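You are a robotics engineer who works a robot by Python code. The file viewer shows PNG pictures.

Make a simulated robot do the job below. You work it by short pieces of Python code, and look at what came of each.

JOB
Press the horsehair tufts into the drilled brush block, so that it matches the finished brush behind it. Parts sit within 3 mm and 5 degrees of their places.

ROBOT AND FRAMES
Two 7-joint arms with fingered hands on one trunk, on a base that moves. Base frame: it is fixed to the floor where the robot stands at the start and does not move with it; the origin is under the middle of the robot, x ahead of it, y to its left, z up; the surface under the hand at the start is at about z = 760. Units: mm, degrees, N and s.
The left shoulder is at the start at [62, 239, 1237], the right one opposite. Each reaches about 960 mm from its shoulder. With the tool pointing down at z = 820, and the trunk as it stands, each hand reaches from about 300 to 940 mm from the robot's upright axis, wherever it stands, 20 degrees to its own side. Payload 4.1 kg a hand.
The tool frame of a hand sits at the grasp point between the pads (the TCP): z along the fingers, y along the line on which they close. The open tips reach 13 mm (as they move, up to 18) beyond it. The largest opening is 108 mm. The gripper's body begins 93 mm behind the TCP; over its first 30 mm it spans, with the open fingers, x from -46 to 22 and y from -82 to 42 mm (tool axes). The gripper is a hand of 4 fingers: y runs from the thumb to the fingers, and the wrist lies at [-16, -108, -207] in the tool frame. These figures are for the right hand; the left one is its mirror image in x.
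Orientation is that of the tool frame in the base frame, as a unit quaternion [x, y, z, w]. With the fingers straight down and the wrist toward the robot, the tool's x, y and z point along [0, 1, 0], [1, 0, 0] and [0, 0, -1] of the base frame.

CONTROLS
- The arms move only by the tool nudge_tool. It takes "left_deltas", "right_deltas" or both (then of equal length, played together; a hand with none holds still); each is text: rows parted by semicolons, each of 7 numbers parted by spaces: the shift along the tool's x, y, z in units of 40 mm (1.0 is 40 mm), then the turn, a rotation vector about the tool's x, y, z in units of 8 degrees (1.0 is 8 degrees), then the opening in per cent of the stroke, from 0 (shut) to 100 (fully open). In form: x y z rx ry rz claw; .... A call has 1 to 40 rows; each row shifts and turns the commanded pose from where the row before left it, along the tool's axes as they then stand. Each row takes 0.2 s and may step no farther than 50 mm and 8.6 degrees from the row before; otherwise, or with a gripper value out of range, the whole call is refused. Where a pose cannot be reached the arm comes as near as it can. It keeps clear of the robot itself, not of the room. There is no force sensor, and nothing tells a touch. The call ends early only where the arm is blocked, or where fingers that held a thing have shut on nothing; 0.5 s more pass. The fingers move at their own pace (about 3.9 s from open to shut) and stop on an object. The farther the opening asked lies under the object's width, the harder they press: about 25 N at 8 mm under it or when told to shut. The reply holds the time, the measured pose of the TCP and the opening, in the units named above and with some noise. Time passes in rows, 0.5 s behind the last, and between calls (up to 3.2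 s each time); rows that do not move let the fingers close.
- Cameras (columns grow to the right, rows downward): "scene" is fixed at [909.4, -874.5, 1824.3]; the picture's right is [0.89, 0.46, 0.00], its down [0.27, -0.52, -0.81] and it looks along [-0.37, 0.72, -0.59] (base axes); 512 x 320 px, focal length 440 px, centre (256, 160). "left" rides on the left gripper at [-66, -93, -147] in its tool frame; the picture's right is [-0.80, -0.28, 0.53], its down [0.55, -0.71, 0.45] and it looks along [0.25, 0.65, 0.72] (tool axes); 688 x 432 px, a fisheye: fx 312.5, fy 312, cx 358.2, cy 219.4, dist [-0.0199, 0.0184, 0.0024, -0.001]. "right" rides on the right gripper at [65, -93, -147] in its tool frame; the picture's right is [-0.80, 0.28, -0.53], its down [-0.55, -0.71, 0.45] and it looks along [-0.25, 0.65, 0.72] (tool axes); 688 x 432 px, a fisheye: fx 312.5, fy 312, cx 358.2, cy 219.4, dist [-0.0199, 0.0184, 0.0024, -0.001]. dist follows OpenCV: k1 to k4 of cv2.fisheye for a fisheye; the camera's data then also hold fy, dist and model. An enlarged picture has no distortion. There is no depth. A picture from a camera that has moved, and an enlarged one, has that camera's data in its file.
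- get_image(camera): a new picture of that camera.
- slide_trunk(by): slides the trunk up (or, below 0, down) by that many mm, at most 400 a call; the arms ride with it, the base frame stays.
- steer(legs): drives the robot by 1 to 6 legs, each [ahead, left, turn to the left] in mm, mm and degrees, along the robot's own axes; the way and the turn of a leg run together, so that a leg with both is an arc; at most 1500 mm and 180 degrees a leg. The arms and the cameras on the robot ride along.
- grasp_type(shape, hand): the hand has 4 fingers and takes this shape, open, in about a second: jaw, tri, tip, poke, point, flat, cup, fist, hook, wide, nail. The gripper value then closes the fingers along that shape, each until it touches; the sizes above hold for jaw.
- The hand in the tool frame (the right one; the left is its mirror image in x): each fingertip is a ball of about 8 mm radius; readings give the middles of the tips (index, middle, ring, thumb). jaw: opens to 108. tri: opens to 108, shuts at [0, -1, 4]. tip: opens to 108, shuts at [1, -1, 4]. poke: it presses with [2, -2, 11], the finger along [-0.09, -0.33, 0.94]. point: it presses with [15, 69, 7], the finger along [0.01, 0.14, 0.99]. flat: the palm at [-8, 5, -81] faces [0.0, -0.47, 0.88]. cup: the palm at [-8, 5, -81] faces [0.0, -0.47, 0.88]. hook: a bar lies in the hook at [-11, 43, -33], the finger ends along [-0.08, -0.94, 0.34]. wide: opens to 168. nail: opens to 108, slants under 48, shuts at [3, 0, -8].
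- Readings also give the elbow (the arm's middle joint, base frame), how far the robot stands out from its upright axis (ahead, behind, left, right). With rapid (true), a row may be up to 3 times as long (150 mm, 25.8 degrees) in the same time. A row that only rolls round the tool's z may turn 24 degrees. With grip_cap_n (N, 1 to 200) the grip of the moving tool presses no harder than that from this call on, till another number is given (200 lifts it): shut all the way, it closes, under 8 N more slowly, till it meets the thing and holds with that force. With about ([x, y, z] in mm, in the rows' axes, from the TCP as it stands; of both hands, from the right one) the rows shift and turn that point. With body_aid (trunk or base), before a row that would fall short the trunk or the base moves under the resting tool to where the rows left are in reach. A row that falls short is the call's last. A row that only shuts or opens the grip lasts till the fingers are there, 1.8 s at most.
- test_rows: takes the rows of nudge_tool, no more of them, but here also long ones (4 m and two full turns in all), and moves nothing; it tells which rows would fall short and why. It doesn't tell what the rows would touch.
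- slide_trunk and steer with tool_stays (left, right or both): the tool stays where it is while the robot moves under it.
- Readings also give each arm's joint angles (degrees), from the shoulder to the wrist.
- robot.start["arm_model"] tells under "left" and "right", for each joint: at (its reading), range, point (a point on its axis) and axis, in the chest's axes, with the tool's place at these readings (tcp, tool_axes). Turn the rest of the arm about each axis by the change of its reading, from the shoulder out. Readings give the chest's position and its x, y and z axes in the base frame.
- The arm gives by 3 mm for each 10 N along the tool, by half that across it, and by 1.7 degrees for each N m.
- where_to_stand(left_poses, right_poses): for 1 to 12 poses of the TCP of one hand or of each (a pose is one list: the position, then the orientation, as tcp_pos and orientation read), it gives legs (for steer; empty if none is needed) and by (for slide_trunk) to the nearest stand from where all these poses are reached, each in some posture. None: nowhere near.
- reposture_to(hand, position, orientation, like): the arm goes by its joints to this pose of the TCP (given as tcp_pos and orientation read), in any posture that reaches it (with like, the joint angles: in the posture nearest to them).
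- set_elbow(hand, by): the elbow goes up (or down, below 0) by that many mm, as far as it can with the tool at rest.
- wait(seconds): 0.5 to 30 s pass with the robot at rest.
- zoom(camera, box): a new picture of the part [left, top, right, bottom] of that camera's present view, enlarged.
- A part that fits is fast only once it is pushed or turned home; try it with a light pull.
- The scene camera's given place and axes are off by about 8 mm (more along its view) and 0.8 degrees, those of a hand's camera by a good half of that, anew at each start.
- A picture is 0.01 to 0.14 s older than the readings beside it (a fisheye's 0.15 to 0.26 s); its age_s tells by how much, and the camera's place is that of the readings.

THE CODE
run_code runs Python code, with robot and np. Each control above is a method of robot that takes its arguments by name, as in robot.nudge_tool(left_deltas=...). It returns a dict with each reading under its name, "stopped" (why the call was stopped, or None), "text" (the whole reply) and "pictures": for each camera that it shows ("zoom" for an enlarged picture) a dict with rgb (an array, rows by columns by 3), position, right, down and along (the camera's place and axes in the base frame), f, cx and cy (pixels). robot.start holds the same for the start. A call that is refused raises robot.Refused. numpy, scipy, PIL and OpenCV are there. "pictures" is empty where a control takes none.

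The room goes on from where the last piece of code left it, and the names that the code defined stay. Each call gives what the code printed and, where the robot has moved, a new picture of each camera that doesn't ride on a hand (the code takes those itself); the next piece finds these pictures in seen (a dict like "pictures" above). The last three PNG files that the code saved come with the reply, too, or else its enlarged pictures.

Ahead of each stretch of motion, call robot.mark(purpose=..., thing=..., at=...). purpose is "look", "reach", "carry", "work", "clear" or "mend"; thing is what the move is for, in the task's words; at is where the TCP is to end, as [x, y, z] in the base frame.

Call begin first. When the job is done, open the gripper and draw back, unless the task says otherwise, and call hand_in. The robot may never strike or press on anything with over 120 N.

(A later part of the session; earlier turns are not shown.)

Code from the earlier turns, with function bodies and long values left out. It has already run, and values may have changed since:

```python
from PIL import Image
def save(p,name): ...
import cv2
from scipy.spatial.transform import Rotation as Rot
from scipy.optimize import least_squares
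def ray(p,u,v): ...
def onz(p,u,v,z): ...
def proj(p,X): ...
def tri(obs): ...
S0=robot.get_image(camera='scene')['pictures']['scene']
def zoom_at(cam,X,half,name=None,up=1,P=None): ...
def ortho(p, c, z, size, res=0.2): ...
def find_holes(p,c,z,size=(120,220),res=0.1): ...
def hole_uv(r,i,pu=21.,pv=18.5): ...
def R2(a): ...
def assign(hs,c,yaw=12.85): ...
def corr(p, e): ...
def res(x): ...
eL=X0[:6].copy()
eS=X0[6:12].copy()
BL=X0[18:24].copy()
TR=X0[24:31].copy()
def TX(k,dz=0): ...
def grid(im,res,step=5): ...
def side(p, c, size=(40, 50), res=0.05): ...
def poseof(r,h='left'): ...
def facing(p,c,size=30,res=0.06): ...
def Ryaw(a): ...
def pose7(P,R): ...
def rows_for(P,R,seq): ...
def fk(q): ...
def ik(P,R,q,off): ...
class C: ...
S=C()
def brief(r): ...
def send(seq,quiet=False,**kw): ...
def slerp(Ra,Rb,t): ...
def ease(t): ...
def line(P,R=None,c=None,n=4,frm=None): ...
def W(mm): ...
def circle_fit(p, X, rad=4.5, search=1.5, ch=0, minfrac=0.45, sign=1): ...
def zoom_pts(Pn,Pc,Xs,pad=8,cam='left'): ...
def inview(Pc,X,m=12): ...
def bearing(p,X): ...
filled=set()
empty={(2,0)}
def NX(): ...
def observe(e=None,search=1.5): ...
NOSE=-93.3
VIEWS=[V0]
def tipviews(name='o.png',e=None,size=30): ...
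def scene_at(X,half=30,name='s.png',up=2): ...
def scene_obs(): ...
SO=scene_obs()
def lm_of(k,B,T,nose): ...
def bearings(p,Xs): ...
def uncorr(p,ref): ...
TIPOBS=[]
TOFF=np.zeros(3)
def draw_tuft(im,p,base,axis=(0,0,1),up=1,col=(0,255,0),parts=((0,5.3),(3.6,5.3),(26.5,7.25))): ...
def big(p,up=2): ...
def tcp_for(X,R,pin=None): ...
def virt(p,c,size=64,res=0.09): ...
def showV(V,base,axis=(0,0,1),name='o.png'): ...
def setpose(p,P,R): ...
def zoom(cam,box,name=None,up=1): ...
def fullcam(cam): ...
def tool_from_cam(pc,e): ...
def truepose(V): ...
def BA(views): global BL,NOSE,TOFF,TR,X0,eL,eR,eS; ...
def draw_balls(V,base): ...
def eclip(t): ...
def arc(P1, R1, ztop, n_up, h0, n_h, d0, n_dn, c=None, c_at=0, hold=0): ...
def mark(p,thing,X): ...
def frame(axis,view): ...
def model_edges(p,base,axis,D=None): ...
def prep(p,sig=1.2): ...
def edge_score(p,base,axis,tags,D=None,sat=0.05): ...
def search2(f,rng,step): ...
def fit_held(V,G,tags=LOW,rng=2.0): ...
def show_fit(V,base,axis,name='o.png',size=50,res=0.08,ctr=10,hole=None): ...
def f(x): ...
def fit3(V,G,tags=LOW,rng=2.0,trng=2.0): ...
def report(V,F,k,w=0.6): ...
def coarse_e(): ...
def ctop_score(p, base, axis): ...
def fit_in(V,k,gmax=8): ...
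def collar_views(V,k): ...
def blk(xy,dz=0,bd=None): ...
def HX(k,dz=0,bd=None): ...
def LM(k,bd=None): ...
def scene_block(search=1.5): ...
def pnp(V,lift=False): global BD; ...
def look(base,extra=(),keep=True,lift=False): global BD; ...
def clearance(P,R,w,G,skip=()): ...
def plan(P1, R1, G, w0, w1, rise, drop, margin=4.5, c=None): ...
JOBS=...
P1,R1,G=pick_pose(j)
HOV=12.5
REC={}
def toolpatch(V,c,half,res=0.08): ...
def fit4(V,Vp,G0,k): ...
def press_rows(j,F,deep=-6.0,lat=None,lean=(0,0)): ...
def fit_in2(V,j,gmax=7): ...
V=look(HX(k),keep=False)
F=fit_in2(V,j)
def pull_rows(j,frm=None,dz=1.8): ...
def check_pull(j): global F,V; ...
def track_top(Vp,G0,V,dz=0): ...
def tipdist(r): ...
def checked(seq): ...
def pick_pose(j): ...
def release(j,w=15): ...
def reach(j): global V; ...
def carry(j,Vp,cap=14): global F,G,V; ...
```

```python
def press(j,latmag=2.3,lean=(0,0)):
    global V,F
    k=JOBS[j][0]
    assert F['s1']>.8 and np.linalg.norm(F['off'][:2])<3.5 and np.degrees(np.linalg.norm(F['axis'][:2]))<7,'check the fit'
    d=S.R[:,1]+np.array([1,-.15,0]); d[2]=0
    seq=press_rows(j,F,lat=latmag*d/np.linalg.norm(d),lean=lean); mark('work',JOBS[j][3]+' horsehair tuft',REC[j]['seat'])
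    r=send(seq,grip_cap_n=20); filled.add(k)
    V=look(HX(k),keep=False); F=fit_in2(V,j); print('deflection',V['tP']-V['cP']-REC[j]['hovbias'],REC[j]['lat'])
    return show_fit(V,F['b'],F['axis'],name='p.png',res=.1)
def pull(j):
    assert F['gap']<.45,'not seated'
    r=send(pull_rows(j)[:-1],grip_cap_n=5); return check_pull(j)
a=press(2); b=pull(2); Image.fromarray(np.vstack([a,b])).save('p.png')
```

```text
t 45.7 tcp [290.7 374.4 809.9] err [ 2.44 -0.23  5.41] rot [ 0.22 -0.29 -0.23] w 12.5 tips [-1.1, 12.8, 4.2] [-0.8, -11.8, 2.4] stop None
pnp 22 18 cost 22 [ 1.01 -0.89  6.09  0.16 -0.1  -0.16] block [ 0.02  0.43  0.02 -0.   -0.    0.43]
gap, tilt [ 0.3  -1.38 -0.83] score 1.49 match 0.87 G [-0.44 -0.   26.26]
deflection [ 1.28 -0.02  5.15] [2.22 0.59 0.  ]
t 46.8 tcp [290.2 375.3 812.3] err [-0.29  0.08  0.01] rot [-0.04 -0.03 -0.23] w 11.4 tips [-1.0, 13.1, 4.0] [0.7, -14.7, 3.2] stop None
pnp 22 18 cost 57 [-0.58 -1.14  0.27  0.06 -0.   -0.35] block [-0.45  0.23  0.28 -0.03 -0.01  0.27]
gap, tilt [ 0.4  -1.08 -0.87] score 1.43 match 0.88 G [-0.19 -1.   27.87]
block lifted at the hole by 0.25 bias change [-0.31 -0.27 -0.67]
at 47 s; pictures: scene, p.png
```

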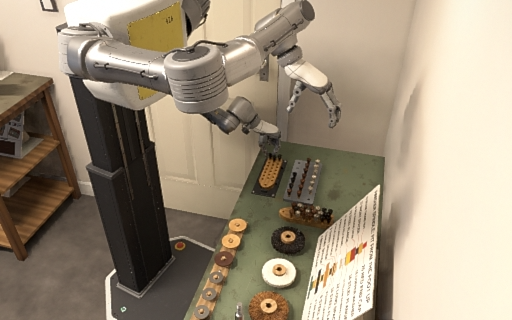

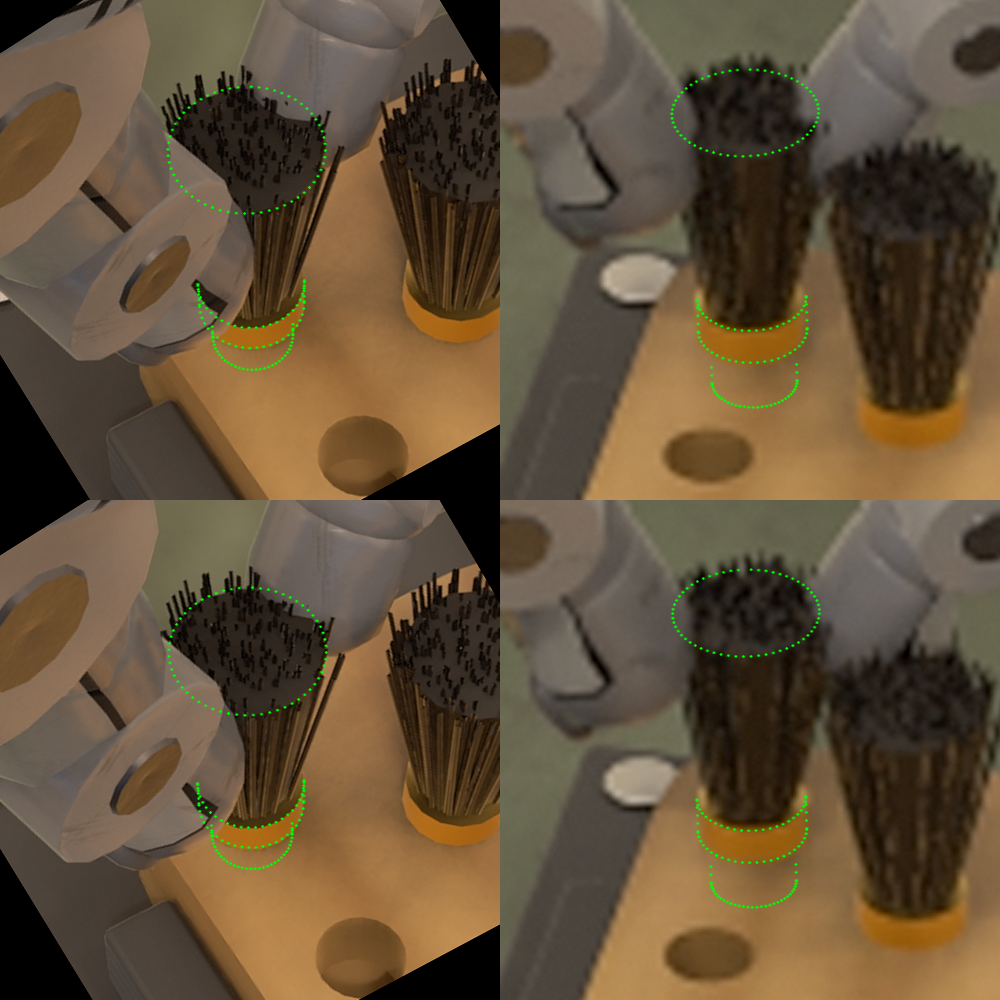

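```python
def pull(j):
    assert F['gap']<.45,'not seated'
    r=send(pull_rows(j,dz=2.0),grip_cap_n=5); return check_pull(j)
def seated(p,ks):
    o={}
    for k in ks:
        up=np.array([0,0,1.]); s,g=max((ctop_score(p,HX(k,g),up)+.5*edge_score(p,HX(k,g),up,('ctop','cside')),g) for g in np.arange(-1,5,.05)); o[k]=(round(float(g),2),round(float(s),2))
    return o
def fetch(j):
    e=reach(j); assert abs(e[0])<1.1 and abs(e[1])<1.5 and abs(e[2])<1.2,'off centre'
    carry(j,V)
release(2); e=reach(3)
print(seated(scene_at(HX((1,5),10),22,'s.png'),filled))
assert np.abs(e).max()<1.1
carry(3,V);
```

```text
t 47.4 tcp [290.2 375.8 812.5] err [-0.29  0.58  0.51] rot [ 0.11  0.02 -0.13] w 13.8 tips [-1.2, 13.9, 4.2] [0.0, -16.5, 3.1] stop None
arc [833.   3.   2.   7.   7.   4.] end clearances 0.6 3.3
t 50.0 tcp [419.5 323.7 800.2] err [ 0.54 -0.43  0.77] rot [ 0.1   0.21 -0.13] w 19.9 tips [-0.2, 17.4, 5.1] [1.3, -18.4, 2.4] stop None
[-15.6, 12.7, -19.7, 104.9, -25.7, -67.1, 63.4] [-9.4, 313.8, 1026.8] [4.0, 1.2, 1394.7]
pnp 5 18 cost 12 [-0.73 -0.36  2.14  0.22  0.27 -0.04] block [-0.46  0.48  0.   -0.    0.   -0.05]
tuft in tool [-0.6  -0.19 29.4 ] wanted [-0.1 -0.4 28.3]
{(2, 6): (0.1, 0.54), (0, 6): (0.75, 0.63), (1, 5): (-0.25, 0.66)}
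arc [845.2   4.    2.    6.    6.    3. ] end clearances 4.8 1.6
t 51.3 tcp [419.5 323.7 800.5] err [ 0.54 -0.43  1.07] rot [ 0.2   0.16 -0.13] w 13.1 tips [-1.8, 12.6, 4.1] [-0.2, -12.1, 3.0] stop None
t 53.6 tcp [332.9 364.2 824.7] err [ 1.62 -0.05  0.52] rot [ 0.2   0.16 -0.13] w 12.2 tips [-1.8, 12.6, 4.1] [-0.2, -12.1, 3.0] stop None
[-28.8, 17.3, -17.3, 116.7, -23.9, -64.0, 61.7] [-96.9, 333.1, 1059.2] [3.6, 1.3, 1395.1]
pnp 23 18 cost 20 [ 0.67 -0.41  1.53  0.09  0.31 -0.09] block [-0.39  0.45  0.02 -0.   -0.   -0.1 ]
match 0.83 scores 1.15 1.15 t -1.5 top [-0.2   0.61  2.4 ] G [-0.74 -0.54 28.2 ] tilt [1.03 0.54] plug off, gap [ 0.34  0.83 13.46]
at 54 s; pictures: scene, o.png, s.png, h.png
```

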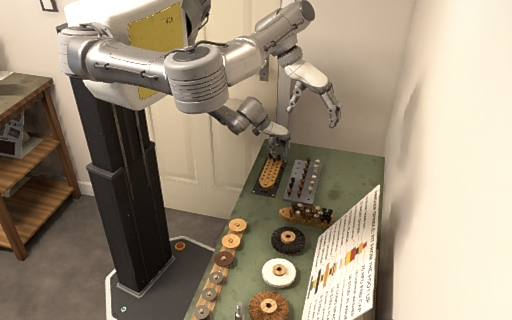

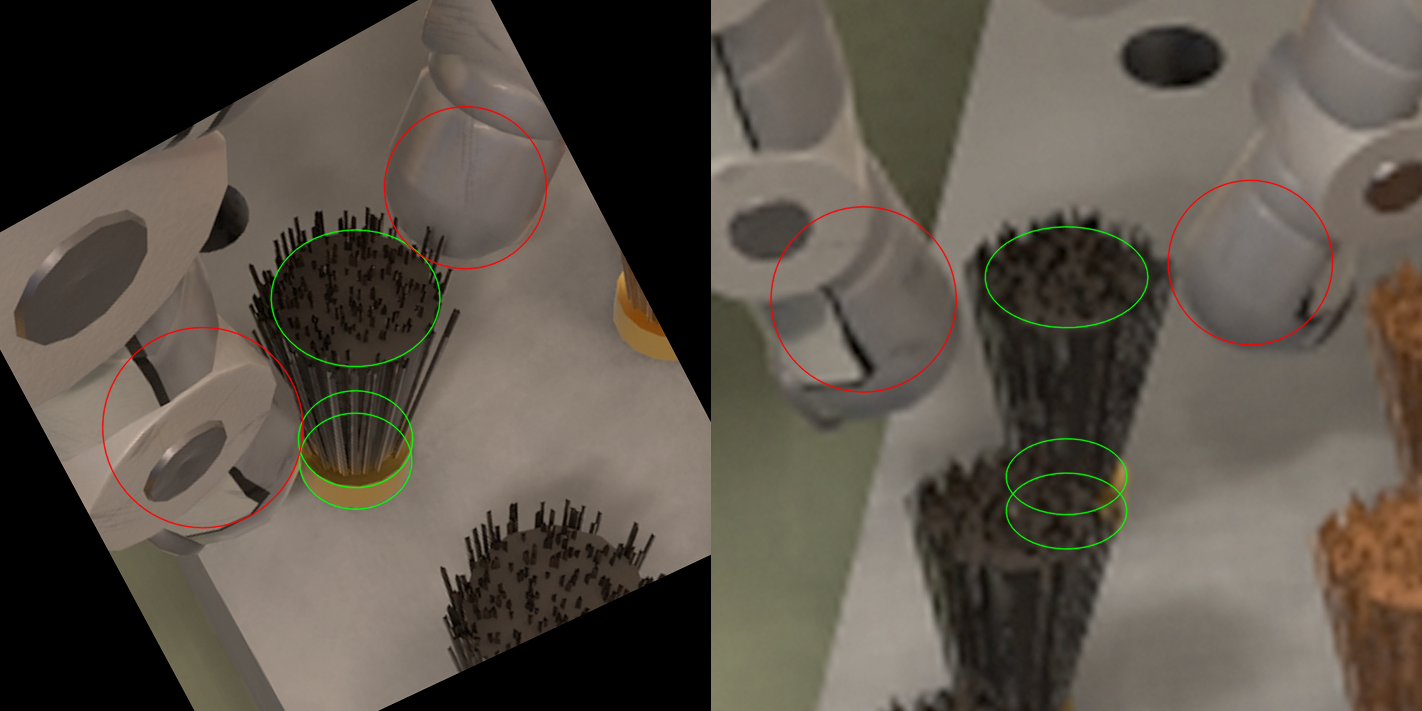

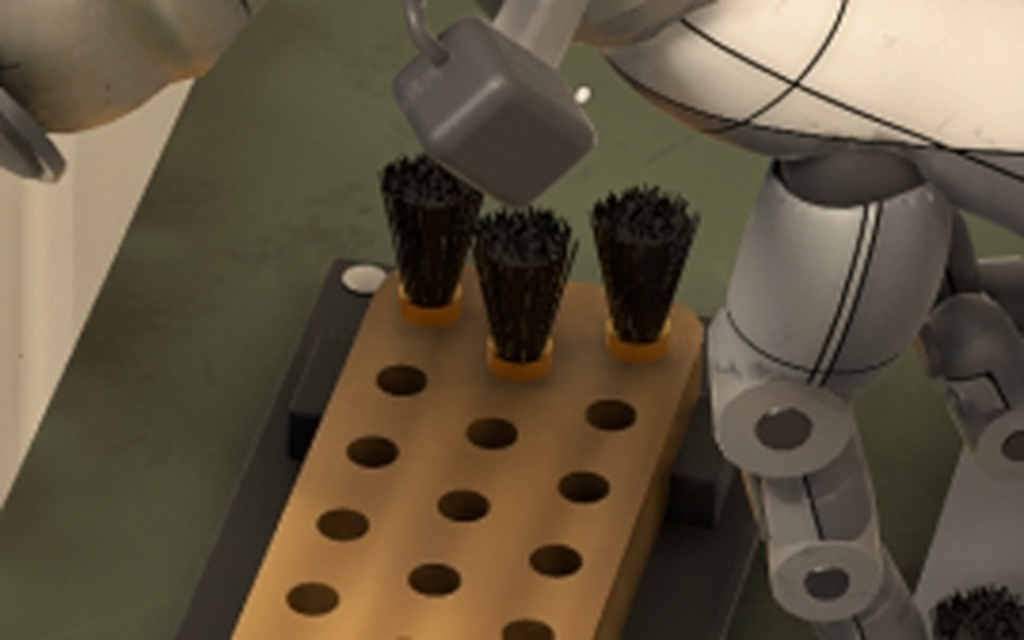

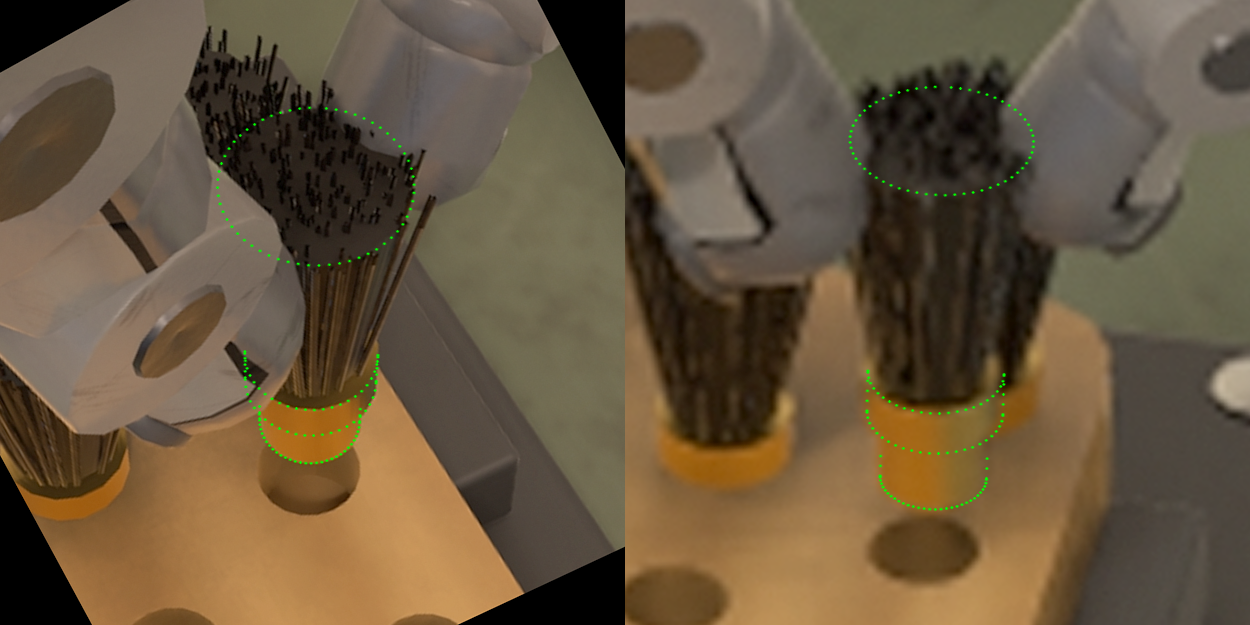

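```python
def scene_avg(c,size=20,res=.05,n=6):
    u,v=proj(corr(S0,eS),c); acc=0
    for i in range(n):
        hw=40+i%3; x0=int(u)-hw+i; y0=int(v)-25+(i*2)%5-2
        p=corr(zoom('scene',[x0,y0,x0+2*hw+i%2,y0+50]),eS); q=virt(p,c,size,res); acc=acc+q['rgb'].astype(float)
    q['rgb']=(acc/n).astype(np.uint8); return q
def collar_sheet(ks,name='c.png'):
    ims=[]
    for k in ks:
        X=HX(k) if not isinstance(k[0],str) else TX(k[1])
        q=scene_avg(X+[0,0,2]); im=(255*(q['rgb']/255.)**.8).astype(np.uint8); up=np.array([0,0,1.])
        s,g=max((ctop_score(q,X+up*g,up),g) for g in np.arange(-1,5,.05)); print(k,round(g,2),round(s,2))
        for tag,Xs,_ in model_edges(q,X,up):
            if tag in('ctop','cbot','cside'):
                for uv in proj(q,Xs)-.5: cv2.circle(im,tuple(np.round(uv*16).astype(int).tolist()),12,(0,255,0),-1,cv2.LINE_AA,4)
        ims.append(im)
    Image.fromarray(np.hstack(ims)).save(name)
collar_sheet([(0,6),(1,5),('t',(0,0))])
```

```text
(0, 6) 1.15 0.42
(1, 5) 0.4 0.37
('t', (0, 0)) 2.2 0.14
at 54 s; pictures: c.png
```

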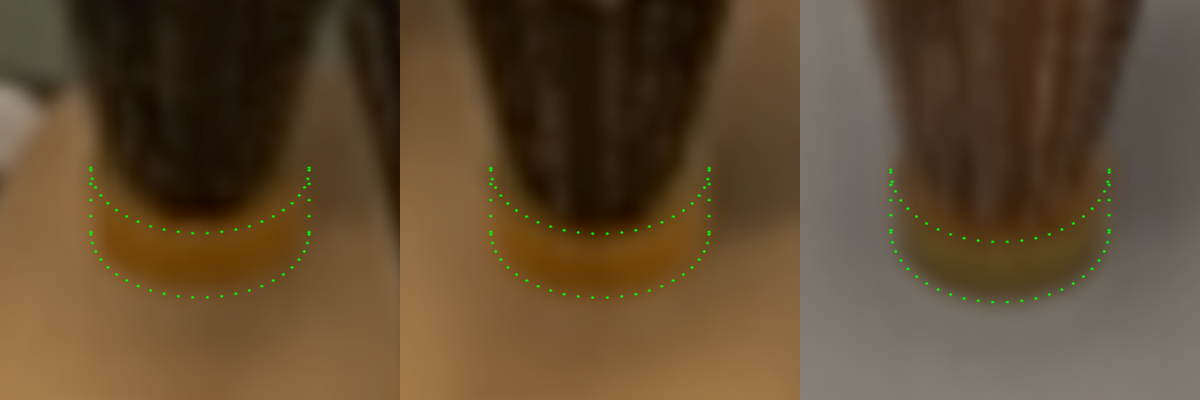

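```python
def press_rows(j,F,deep=-8.0,lat=None,lean=(0,0)):
    k=JOBS[j][0]; P,R=truepose(V)
    tip=F['b']-F['axis']*7; tip_t=(tip-P)@R; bias=tip-(S.P+S.R@tip_t)
    want=np.r_[np.radians(lean),1.]; want/=np.linalg.norm(want)
    w=np.cross(F['axis'],want); R1=Rot.from_rotvec(w).as_matrix()@S.R
    lat=np.r_[lat[:2],0]
    at=lambda g,f: HX(k,g-7)-R1@tip_t-bias-lat*f-[0,0,.3]
    REC[j].update(seat=at(0,0),R1=R1,lat=lat)
    return [((S.P+at(10,0))/2,slerp(S.R,R1,.5),0),(at(10,0),R1,0),(at(7.5,0),R1,0),(at(4.5,0),R1,0),(at(1,.6),R1,0),(at(-2.5,.7),R1,0),(at(-5.5,.85),R1,0),(at(deep+.8,.95),R1,0),(at(deep,1),R1,0)]
def pull(j):
    assert F['gap']<.25,'not seated'
    r=send(pull_rows(j,dz=1.7),grip_cap_n=5); return check_pull(j)
a=press(3); b=pull(3); Image.fromarray(np.vstack([a,b])).save('p.png')
```

```text
t 55.9 tcp [331.3 362.7 808.9] err [3.21 0.2  6.48] rot [ 0.45 -0.34 -0.23] w 12.3 tips [-1.7, 12.1, 4.2] [-0.2, -11.7, 1.9] stop None
pnp 22 17 cost 25 [ 2.03 -0.38  7.46  0.27 -0.15 -0.07] block [-0.55  0.28  0.01 -0.   -0.    0.01]
gap, tilt [ 0.3  -1.11 -0.95] score 1.63 match 0.87 G [-0.74 -0.04 25.55]
deflection [1.36 0.03 5.93] [2.22 0.59 0.  ]
Traceback (most recent call last):
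  File "code42", line 14, in <module>
    a=press(3); b=pull(3); Image.fromarray(np.vstack([a,b])).save('p.png')
                  ~~~~^^^
  File "code42", line 12, in pull
    assert F['gap']<.25,'not seated'
           ^^^^^^^^^^^^
AssertionError: not seated
at 56 s; pictures: scene, p.png
```

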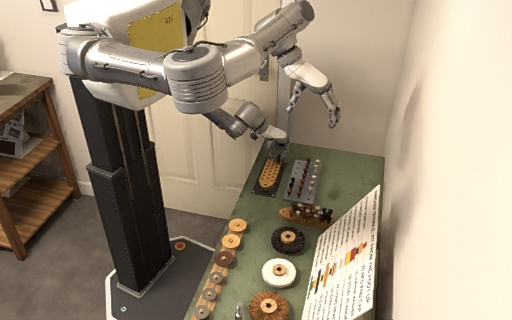

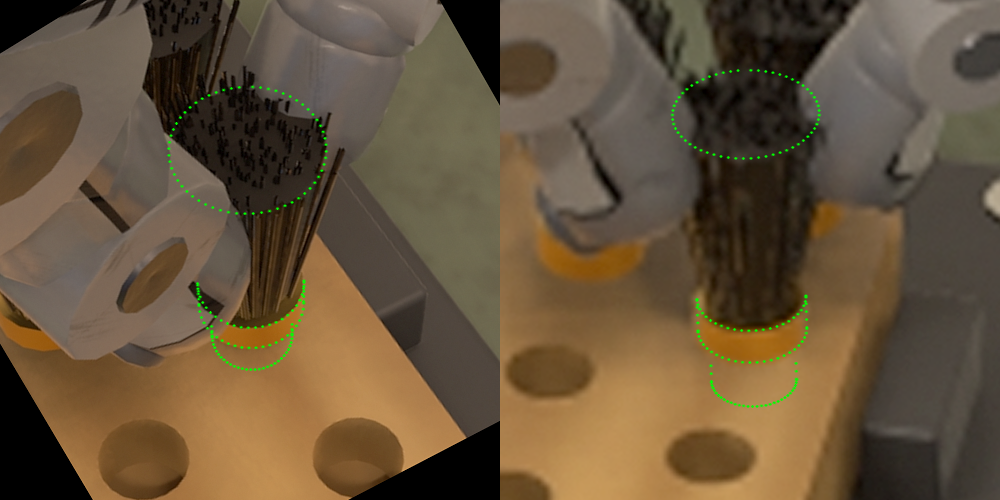

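```python
def hand_collar(V,X,size=18,res=.03):
    Pc=corr(V['cam'],V['e']); u,v=proj(Pc,X); 
    p=corr(zoom('left',[int(max(0,u-45)),int(max(0,v-45)),int(min(688,u+45)),int(min(432,v+45))]),V['e'])
    q=virt(p,X+[0,0,2],size,res); im=(255*(q['rgb']/255.)**.7).astype(np.uint8); up=np.array([0,0,1.])
    s,g=max((ctop_score(p,X+up*g,up)+edge_score(p,X+up*g,up,('ctop',)),g) for g in np.arange(-1,3,.05)); s2,g2=max((edge_score(p,X+up*g,up,('cbot',)),g) for g in np.arange(-1,2,.05)); print('top %.2f (%.2f) bottom %.2f (%.2f)'%(g,s,g2,s2))
    for tag,Xs,_ in model_edges(q,X,up):
        if tag in('ctop','cbot','cside'):
            for uv in proj(q,Xs)-.5: cv2.circle(im,tuple(np.round(uv*16).astype(int).tolist()),12,(0,255,0),-1,cv2.LINE_AA,4)
    return im
V=look(HX((2,5)),keep=False)
Image.fromarray(np.hstack([hand_collar(V,HX((2,5))),hand_collar(V,HX((1,5)))])).save('c.png')
```

```text
pnp 22 17 cost 25 [ 2.02 -0.39  7.46  0.28 -0.16 -0.08] block [-0.57  0.27  0.02 -0.   -0.    0.01]
top -0.10 (0.97) bottom 0.00 (0.53)
top -0.05 (0.56) bottom 0.00 (0.39)
at 56 s; pictures: c.png
```

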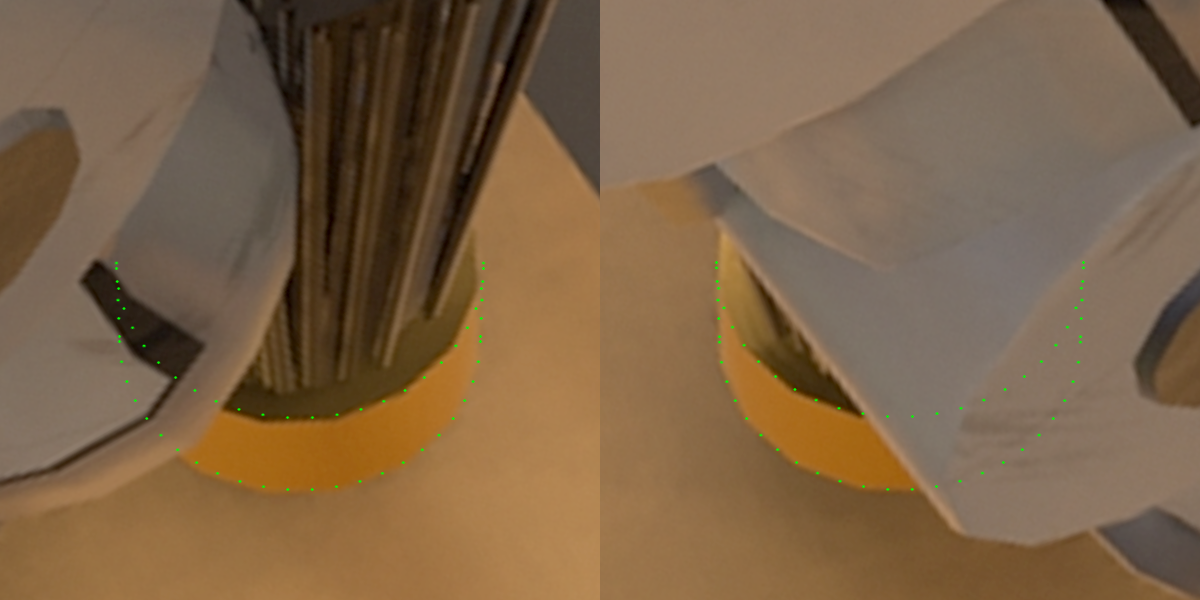

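```python
UP=np.array([0,0,1.])
def collar(V,k,size=20,res=.04):
    X=HX(k); up=HX(k,1)-X
    Pc=corr(V['cam'],V['e']); u,v=proj(Pc,X)
    p=corr(zoom('left',[int(max(0,u-45)),int(max(0,v-45)),int(min(688,u+45)),int(min(432,v+45))]),V['e']); V['c']=p
    gs=np.arange(-1,6,.05)
    s,g=max((ctop_score(p,X+up*g,up)+edge_score(p,X+up*g,up,('ctop',)),g) for g in gs)
    s2,g2=max((edge_score(p,X+up*h,up,('cbot',)),h) for h in np.arange(g-1,g+1,.05))
    s3,g3=max((ctop_score(V['s'],X+up*h,up)+.5*edge_score(V['s'],X+up*h,up,('ctop','cside')),h) for h in gs)
    print(k,'collar gap by top %.2f (%.2f), by bottom %.2f (%.2f), by scene %.2f (%.2f)'%(g,s,g2,s2,g3,s3))
    ims=[]
    for pp,sz,ct in((p,size,2),(V['s'],50,10)):
        q=virt(pp,X+[0,0,ct],sz,sz/450); im=(255*(q['rgb']/255.)**.7).astype(np.uint8)
        for tag,Xs,_ in model_edges(q,X,up):
            if tag in('ctop','cbot','cside','top'):
                for uv in proj(q,Xs)-.5: cv2.circle(im,tuple(np.round(uv*16).astype(int).tolist()),10,(0,255,0),-1,cv2.LINE_AA,4)
        ims.append(im)
    P,R=truepose(V)
    return dict(gap=(g+g2)/2,gt=g,gb=g2,gs=g3,G=(X+up*(g+g2)/2-P)@R,im=np.hstack(ims))
def pull(j,lift=1.2):
    global V,F
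    k=JOBS[j][0]; assert F['gap']<.25,'not seated'
    P1=REC[j]['seat'].copy(); P1[2]+=0.3+lift+0.4+(F['G'][2]+1.55-REC[j]['G1'][2])
    s=line(P1,n=3); r=send(s+[s[-1]],grip_cap_n=5)
    V=look(HX(k),keep=False,lift=True); F=collar(V,k); l=HX(k)[2]-BL[2]; REC[j].update(gap=F['gap'],lift=l,Vpull=V)
    print('block lifted at the hole by %.2f'%l,'G',F['G'],'bias change',V['tP']-V['cP']-REC[j]['hovbias'])
    return F['im']
F=collar(V,(2,5)); a=F['im']; b=pull(3); Image.fromarray(np.vstack([a,b])).save('p.png')
```

```text
(2, 5) collar gap by top -0.15 (0.98), by bottom 0.00 (0.53), by scene 0.35 (0.88)
t 57.2 tcp [331.5 363.7 811.3] err [ 1.19  0.62 -0.29] rot [ 0.03  0.12 -0.23] w 11.4 tips [-1.0, 13.1, 3.6] [0.5, -13.2, 2.7] stop None
pnp 22 17 cost 10 [-0.27 -0.41  0.5   0.07  0.39 -0.02] block [-0.4   0.18  0.48  0.09 -0.45  0.2 ]
(2, 5) collar gap by top 0.40 (0.83), by bottom -0.10 (0.50), by scene 0.55 (0.83)
block lifted at the hole by 0.62 G [-1.36 -0.09 27.3 ] bias change [-0.94 -0.   -1.02]
at 57 s; pictures: scene, p.png
```

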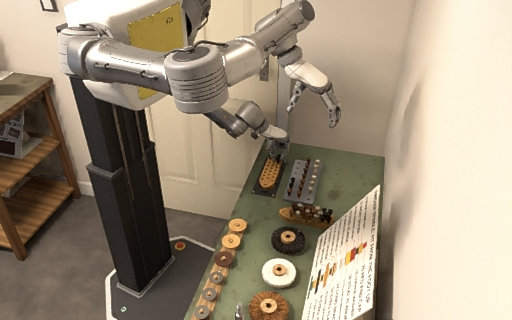

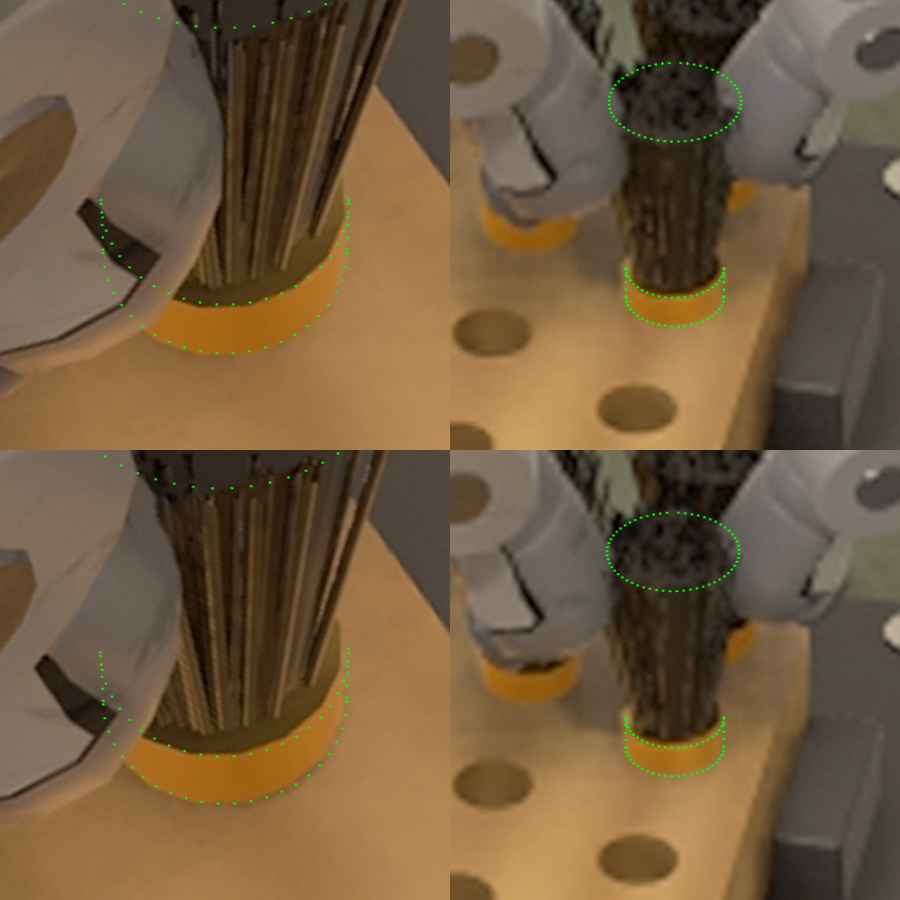

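```python
def lean_in(V,j,gap=0):
    k=JOBS[j][0]; P,R=truepose(V); tt,q=track_top(REC[j]['Vp'],REC[j]['G0'],V,-1.0); c=V['z']['position']; bt=P+R@tt-c
    T=HX(k,27+gap); X=c+bt*((T[2]-c[2])/bt[2]); d=X-T
    d2,s=search2(lambda d:edge_score(V['z'],HX(k,gap)+np.r_[d,0],UP,('top',)),2,.2)
    print('top off',d[:2],'match %.2f'%q,'by outline',d2,'%.2f'%s,'lean deg',np.degrees(d[:2]/29),'top in tool',(X-P)@R); return d,q
d,q=lean_in(V,3,.15)
for j in (1,2,3):
    Vp=REC[j]['Vp']; print(j,search2(lambda d:edge_score(Vp['z'],TX(JOBS[j][2])+np.r_[d,0],UP,('top',)),1.5,.2),search2(lambda d:edge_score(Vp['z'],TX(JOBS[j][2])+np.r_[d,0],UP,('ctop','cbot','cside')),1.,.1))
print(HX((2,5),27)-HX((2,5),0))
```

```text
top off [-0.96  0.04] match 0.91 by outline [-1.19 -0.25] 0.31 lean deg [-1.9   0.07] top in tool [-0.6  -0.6   0.29]
1 (array([ 0.44, -0.14]), np.float64(0.4201699226947525)) (array([-0.15,  0.32]), np.float64(0.5636907196461436))
2 (array([-0.5 ,  0.08]), np.float64(0.4250715526499925)) (array([-0.05,  0.42]), np.float64(0.5673822419149093))
3 (array([-0.4 , -0.05]), np.float64(0.4304106850130479)) (array([-0.07,  0.24]), np.float64(0.6313567948299681))
[-0.21 -0.04 27.  ]
at 57 s; pictures: none, as the robot has not moved
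```

```python
def release(j,w=15.5):
    d,q=lean_in(REC[j]['Vpull'],j,max(0,REC[j]['gap']))
    if q<.5: d=np.zeros(3)
    Pd=S.P-[0,0,max(0.3,REC[j].get('lift',0))+.4]-np.clip(d,-1.5,1.5)
    mark('clear',JOBS[j][3]+' horsehair tuft',Pd)
    r=send([(Pd+[0,0,.1],S.R,0),(Pd,S.R,W(w)),(Pd,S.R,W(w))])
    assert tipdist(r)>28.5,'not open yet'
def press(j,latmag=1.7,lean=(0,0),deep=-7.5,cap=22):
    global V,F
    k=JOBS[j][0]
    assert F['s1']>.8 and F['q']>.45 and np.linalg.norm(F['off'][:2])<3.5 and np.degrees(np.linalg.norm(F['axis'][:2]))<7,'check the fit'
    d=np.array([1,-.1,0])+.4*S.R[:,1]; d[2]=0
    seq=press_rows(j,F,deep=deep,lat=latmag*d/np.linalg.norm(d),lean=lean); mark('work',JOBS[j][3]+' horsehair tuft',REC[j]['seat'])
    r=send(seq,grip_cap_n=cap); filled.add(k)
    V=look(HX(k),keep=False); F=collar(V,k); REC[j]['Vpress']=V; print('deflection',V['tP']-V['cP']-REC[j]['hovbias'],REC[j]['lat'],'G',F['G']); lean_in(V,j,max(0,F['gap']))
    Image.fromarray(F['im']).save('p.png')
    return F['im']
def pull(j,lift=1.2):
    global V,F
    k=JOBS[j][0]; assert F['gap']<.3,'not seated'
    P1=REC[j]['seat']+[.5,.1,0]; P1[2]+=0.3+lift+0.4+(F['G'][2]+1.55-REC[j]['G1'][2])
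    s=line(P1,n=3); r=send(s+[s[-1]],grip_cap_n=5)
    V=look(HX(k),keep=False,lift=True); F=collar(V,k); l=HX(k)[2]-BL[2]; REC[j].update(gap=F['gap'],lift=l,Vpull=V)
    print('block lifted at the hole by %.2f'%l,'G',F['G'],'bias change',V['tP']-V['cP']-REC[j]['hovbias'])
    return F['im']
def fetch(j):
    e=reach(j)
    ks=[JOBS[i][0] for i in range(max(0,j-3),j)]; print('seated',seated(scene_at(HX((1,ks[-1][1]),10),22,'s.png'),ks))
    assert abs(e[0])<1.1 and abs(e[1])<1.5 and abs(e[2])<1.3,'off centre'
    carry(j,V)
release(3); fetch(4)
```

```text
top off [-0.96  0.04] match 0.91 by outline [-1.19 -0.25] 0.31 lean deg [-1.9   0.07] top in tool [-0.6  -0.6   0.29]
t 58.0 tcp [332.  363.5 810.8] err [0.72 0.45 0.23] rot [ 0.03  0.12 -0.23] w 14.2 tips [-0.8, 14.0, 4.4] [0.1, -16.5, 3.8] stop None
arc [831.6   3.    2.   10.   10.    4. ] end clearances 1.0 2.7
t 61.2 tcp [426.7 292.5 799.3] err [-0.2   1.29 -0.59] rot [ 0.11  0.23 -0.3 ] w 22.7 tips [-0.4, 18.1, 4.5] [1.6, -18.8, 3.4] stop None
[-11.3, 38.2, -34.7, 109.5, 3.1, -45.1, 35.2] [20.6, 460.5, 1085.4] [5.1, 2.2, 1394.4]
pnp 9 17 cost 12 [-1.03 -0.69  1.58  0.05  0.18 -0.21] block [-0.19  0.54  0.01  0.    0.    0.08]
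tuft in tool [-0.19  0.38 29.29] wanted [-0.1 -0.4 28.3]
seated {(1, 5): (0.2, 0.76), (0, 6): (0.55, 0.69), (2, 5): (0.7, 0.85)}
arc [845.7   4.    2.    7.    7.    3. ] end clearances 4.5 2.2
t 62.5 tcp [426.6 292.6 799.5] err [-0.3   1.39 -0.39] rot [ 0.02  0.16 -0.21] w 12.9 tips [-1.0, 11.9, 4.7] [0.4, -14.0, 1.0] stop None
t 65.2 tcp [297.6 356.  823.7] err [ 0.68  1.45 -1.01] rot [ 0.02  0.16 -0.21] w 11.4 tips [-2.0, 12.1, 3.9] [-0.1, -13.7, 3.7] stop None
[-32.7, 46.3, -26.8, 120.0, 0.2, -34.8, 34.6] [-101.3, 494.7, 1158.8] [3.2, 2.7, 1395.5]
pnp 20 16 cost 12 [-0.07 -0.18  0.02  0.13  0.13 -0.15] block [-0.2   0.51  0.02 -0.   -0.    0.08]
match 0.90 scores 1.22 1.22 t -2.1 top [-0.91  1.02  2.29] G [-1.09  0.03 27.62] tilt [-0.09 -1.24] plug off, gap [ 1.16 -0.1  13.07]
at 65 s; pictures: scene, o.png, s.png, h.png
```

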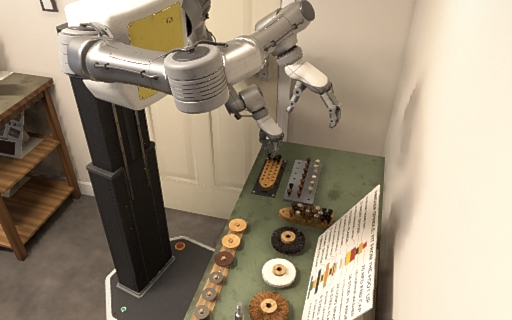

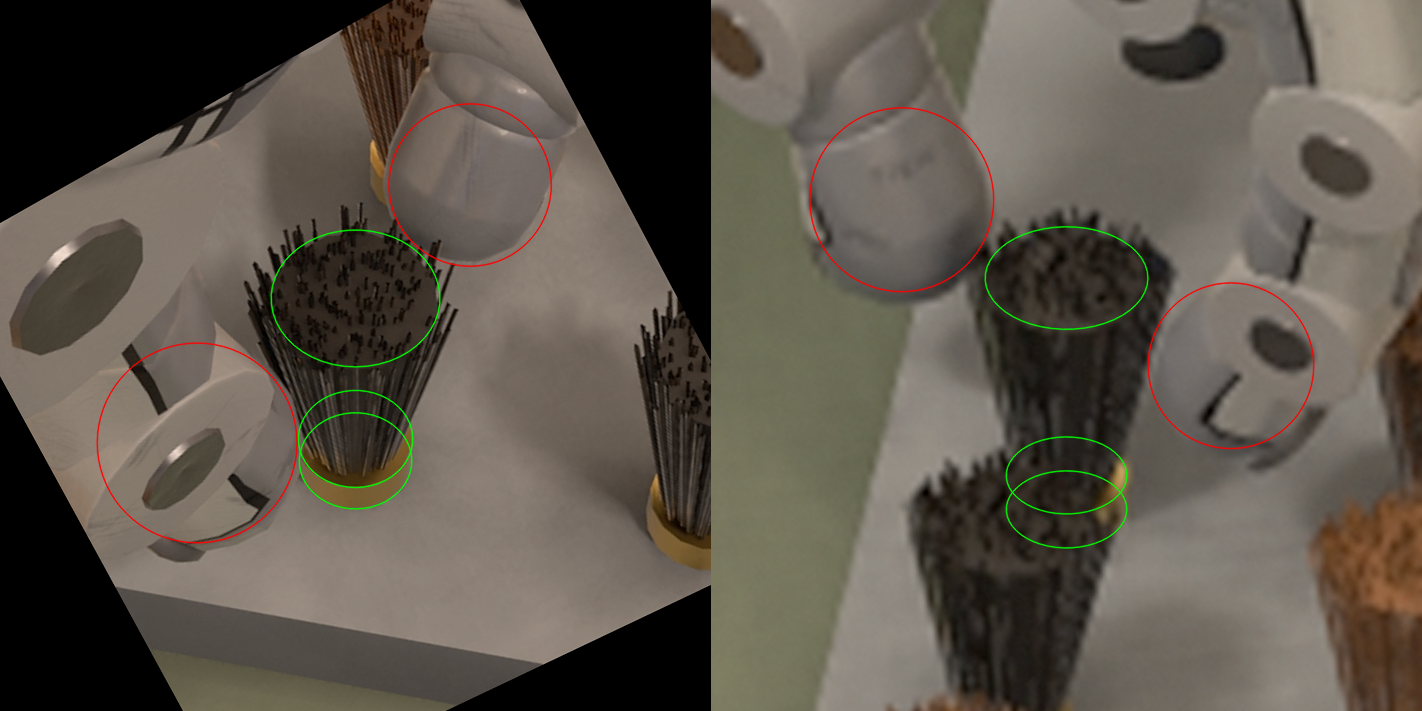

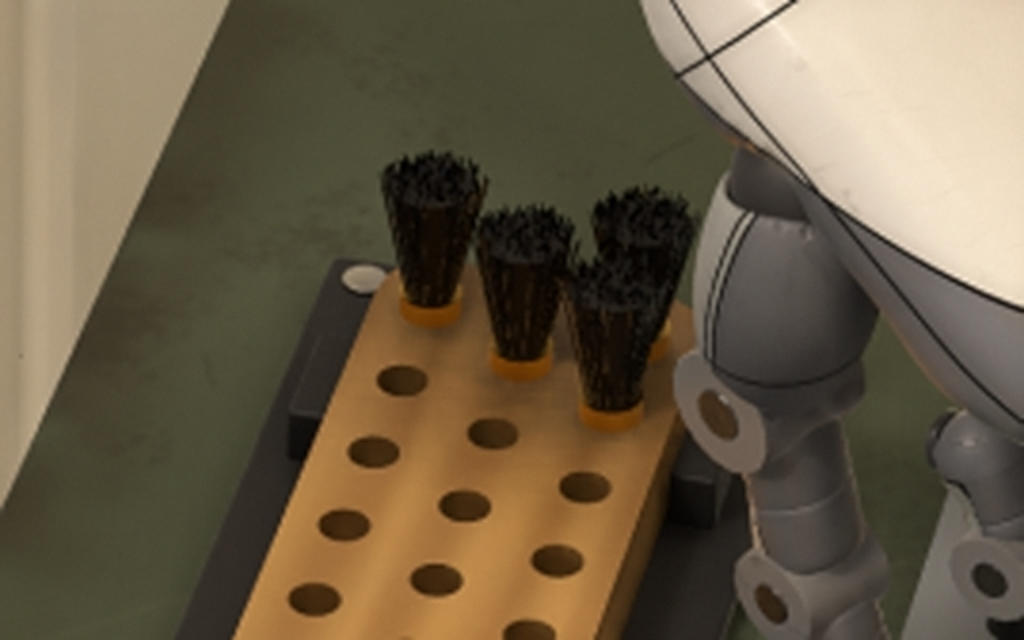

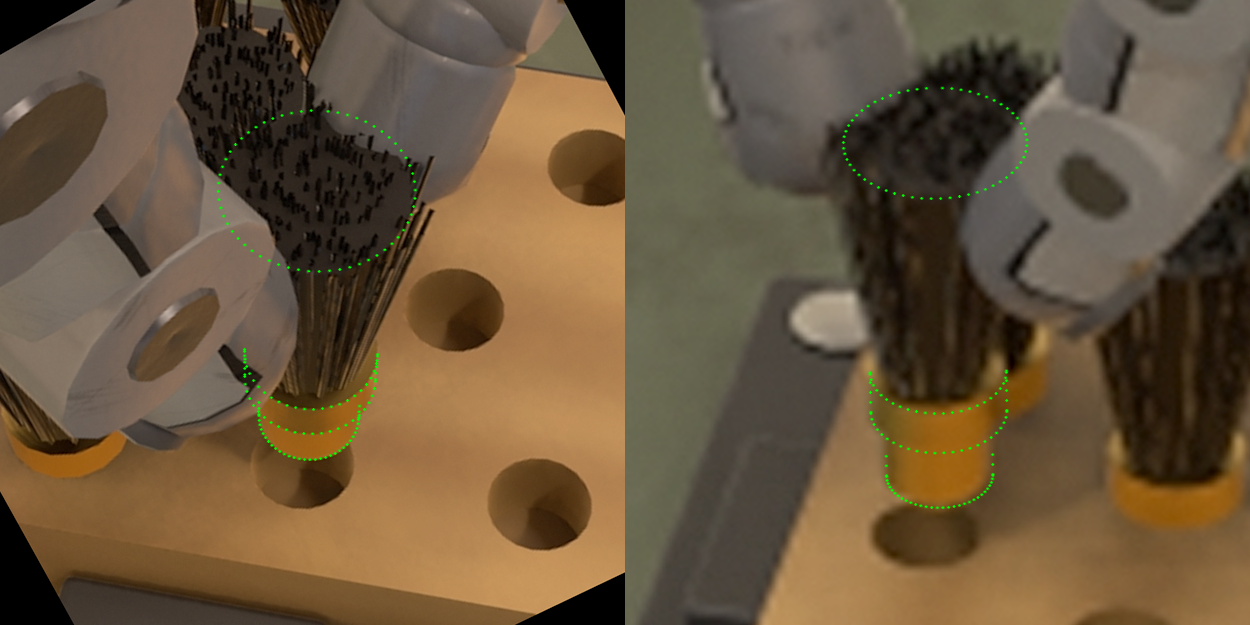

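```python
Fh=F
c=collar(V,(0,6)); Image.fromarray(c['im']).save('c.png')
from scipy.sparse import lil_matrix
def BA2(views,apply=False):
    global eL,eS,BL,TR,NOSE,TOFF
    NG=28
    def unpack(x): return x[0:6],x[6:12],x[12:18],x[18:24],x[24],x[25:28]
    def fv(x,i):
        e,es,B,T,nose,toff=unpack(x); V=views[i]; d=x[NG+9*i:NG+9*i+6]; bd=x[NG+9*i+6:NG+9*i+9]
        B2=B+np.array([bd[0],bd[1],0,bd[2],0,0]); r=[d[:3]/.6,d[3:]/.15,bd/(.5 if 'so' in V else .01)]
        b,n=bearings(corr(V['cam'],e+d),[lm_of(k,B2,T,nose) for k in V['obs']]); r.append(((b-np.array([o[0] for o in V['obs'].values()]))*n/0.03).ravel())
        so=V.get('so',SO if i==1 else {})
        if so:
            b,n=bearings(corr(S0,es),[lm_of(k,B2,T,nose) for k in so]); r.append(((b-np.array([o[0] for o in so.values()]))*n/0.1).ravel())
        if i==1:
            pc=corr(V['cam'],e+d); P,R=tool_from_cam(pc,e)
            for cam,_,_,_,t,bo in TIPOBS:
                b,n=bearings(corr(S0,es) if cam=='S' else pc,[P+R@(t+toff)]); r.append(((b-bo)*n/.4).ravel())
        return np.concatenate(r)
    x0=np.r_[eL,eS,BL,TR[:6],NOSE,TOFF,np.concatenate([np.r_[V['e']-eL,V.get('BD',np.zeros(6))[[0,1,5]]] for V in views])]
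    sg=np.r_[[1]*3,[.15]*3,[4]*3,[.15]*3,1,1,1,.2,.02,.05,1,1,1,.2,.1,.1,.3,[.6]*3]
    def f(x): return np.concatenate([(x[:NG]-x0[:NG])/sg]+[fv(x,i) for i in range(len(views))])
    ns=[len(fv(x0,i)) for i in range(len(views))]; off=NG+np.r_[0,np.cumsum(ns)]
    def jac(x):
        f0=f(x); J=np.zeros((len(f0),len(x)))
        for a in range(NG): y=x.copy();y[a]+=1e-4; J[:,a]=(f(y)-f0)/1e-4
        for a in range(9):
            y=x.copy();y[NG+a::9]+=1e-4; dd=(f(y)-f0)/1e-4
            for i in range(len(views)): J[off[i]:off[i+1],NG+9*i+a]=dd[off[i]:off[i+1]]
        return J
    s=least_squares(f,x0,jac,loss='soft_l1',f_scale=3,x_scale='jac',max_nfev=40); x=s.x
    sd=np.sqrt(np.diag(np.linalg.inv(s.jac.T@s.jac))); print('cost',s.cost,len(s.fun))
    for a,b in [(0,6),(6,12),(12,18),(18,24),(24,28)]: print(x[a:b],'change',x[a:b]-x0[a:b],'sd',sd[a:b])
    for i,V in enumerate(views):
        P,R=tool_from_cam(corr(V['cam'],x[:6]+x[NG+9*i:NG+9*i+6]),x[:6]); print(' view',P-V['cP'],Rot.from_matrix(R@V['cR'].T).as_rotvec(degrees=True),x[NG+9*i+6:NG+9*i+9],sum(k[0]=='t' for k in V['obs']))
    return x
xb=BA2(VIEWS)
```

```text
(0, 6) collar gap by top 0.10 (1.04), by bottom 0.20 (0.56), by scene 0.50 (0.37)
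cost 105.94625358516778 1378
[-1.39 -3.85  4.99 -0.39 -0.24 -0.05] change [ 0.25 -0.32 -0.43 -0.06 -0.03  0.08] sd [0.38 0.39 0.43 0.05 0.05 0.06]
[-16.83   1.16 -10.07  -0.63  -0.36  -0.69] change [-0.4   0.37  0.74 -0.    0.02 -0.02] sd [1.69 0.83 1.37 0.02 0.06 0.05]
[323.57 316.57 783.66  13.31  20.98  18.49] change [ 0.24  0.04 -0.37  0.03 -0.01 -0.  ] sd [0.35 0.36 0.47 0.07 0.01 0.01]
[453.49 331.9  771.72  13.31  33.97  36.01] change [ 0.13  0.31 -0.46  0.01  0.05 -0.01] sd [0.36 0.38 0.47 0.07 0.03 0.04]
[-93.92   0.19  -0.45  -0.24] change [ 0.01 -0.11 -0.26 -0.2 ] sd [0.07 0.41 0.38 0.47]
 view [ 0.54  0.29 -0.69] [ 0.05  0.07 -0.06] [-0. -0. -0.] 1
 view [ 0.77  0.47 -0.87] [-0.05 -0.11  0.1 ] [ 0.   -0.   -0.01] 1
 view [ 0.05  0.26 -0.35] [-0.08 -0.07  0.08] [ 0. -0. -0.] 0
 view [-0.13  0.43 -0.42] [-0.08 -0.09  0.09] [0. 0. 0.] 1
 view [-0.78  0.01  0.  ] [-0.04 -0.11  0.09] [ 0. -0.  0.] 1
 view [-0.66 -0.15  0.45] [-0.05 -0.1   0.07] [0. 0. 0.] 1
 view [ 0.11 -0.66 -0.17] [ 0.04 -0.13 -0.12] [0.27 0.28 0.28] 1
 view [-0.23 -0.12 -0.39] [-0.01 -0.05 -0.08] [0.27 0.28 0.3 ] 1
 view [-0.15 -0.07  0.21] [-0.08 -0.05  0.08] [0.05 0.48 0.43] 1
 view [-0.13 -0.53  0.25] [-0.17  0.04  0.05] [0.06 0.49 0.41] 4
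 view [-0.5   0.09  1.3 ] [ 0.22  0.19 -0.01] [-0.48  0.44 -0.08] 1
 view [ 0.79 -0.03  0.83] [ 0.13  0.21 -0.01] [-0.47  0.48 -0.08] 5
 view [-0.55 -0.4   0.86] [ 0.07  0.19 -0.15] [-0.24  0.52  0.06] 3
 view [ 0.38  0.02 -0.64] [ 0.08  0.13 -0.09] [-0.26  0.52  0.07] 3
at 65 s; pictures: c.png
```

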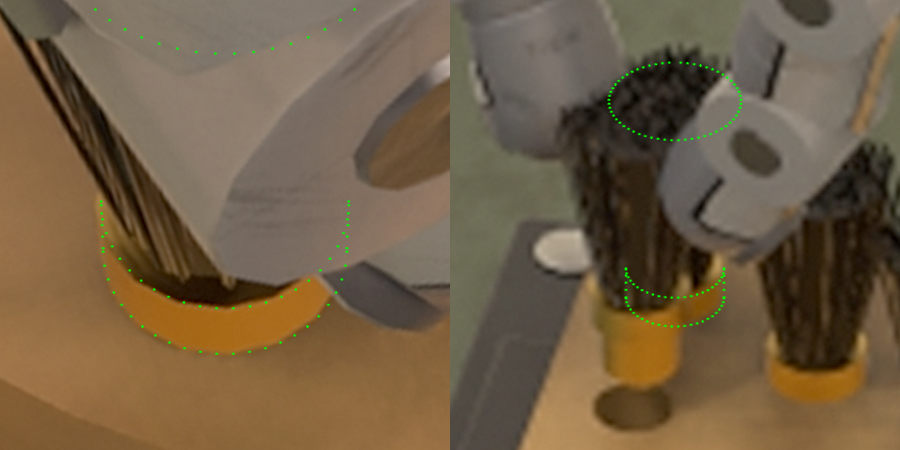

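```python
F=Fh
def seat(j,**kw):
    a=press(j,**kw); b=pull(j); Image.fromarray(np.vstack([a,b])).save('p.png')
seat(4); lean_in(V,4)
TR[:3]+=[-0.11,0.27,-0.09]; TR[3]-=.02; TR[4]=33.98
```

```text
t 67.5 tcp [297.  355.1 810.3] err [ 2.88 -0.52  6.49] rot [ 0.   -0.21 -0.3 ] w 10.8 tips [-0.6, 11.2, 4.4] [0.2, -12.8, 2.2] stop None
pnp 19 16 cost 19 [ 1.29 -1.07  6.31  0.1  -0.09 -0.22] block [-0.3   0.38  0.02 -0.   -0.01  0.1 ]
(0, 5) collar gap by top -0.30 (1.00), by bottom -0.20 (0.48), by scene 0.05 (0.92)
deflection [ 1.36 -0.88  6.29] [ 1.69 -0.22  0.  ] G [-0.57  0.03 26.35]
top off [ 0.06 -0.85] match 0.83 by outline [-0.43 -0.79] 0.30 lean deg [ 0.11 -1.68] top in tool [-1.92  0.36 -0.87]
t 68.8 tcp [298.3 355.5 813.3] err [ 1.99  0.   -0.2 ] rot [ 0.13  0.19 -0.05] w 8.9 tips [-1.4, 12.1, 5.4] [-0.1, -14.2, 3.3] stop None
pnp 19 16 cost 15 [-0.25 -1.67  0.58  0.03  0.31 -0.09] block [-0.26 -0.34  1.5   0.55  0.36  0.07]
(0, 5) collar gap by top -0.15 (1.05), by bottom -0.05 (0.51), by scene 0.15 (0.92)
block lifted at the hole by 2.03 G [-0.56 -0.38 28.15] bias change [-0.18 -1.49  0.57]
top off [-0.24 -0.31] match 0.92 by outline [ 1.43 -1.96] 0.34 lean deg [-0.46 -0.6 ] top in tool [-1.72 -0.39  1.07]
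at 69 s; pictures: scene, p.png
```

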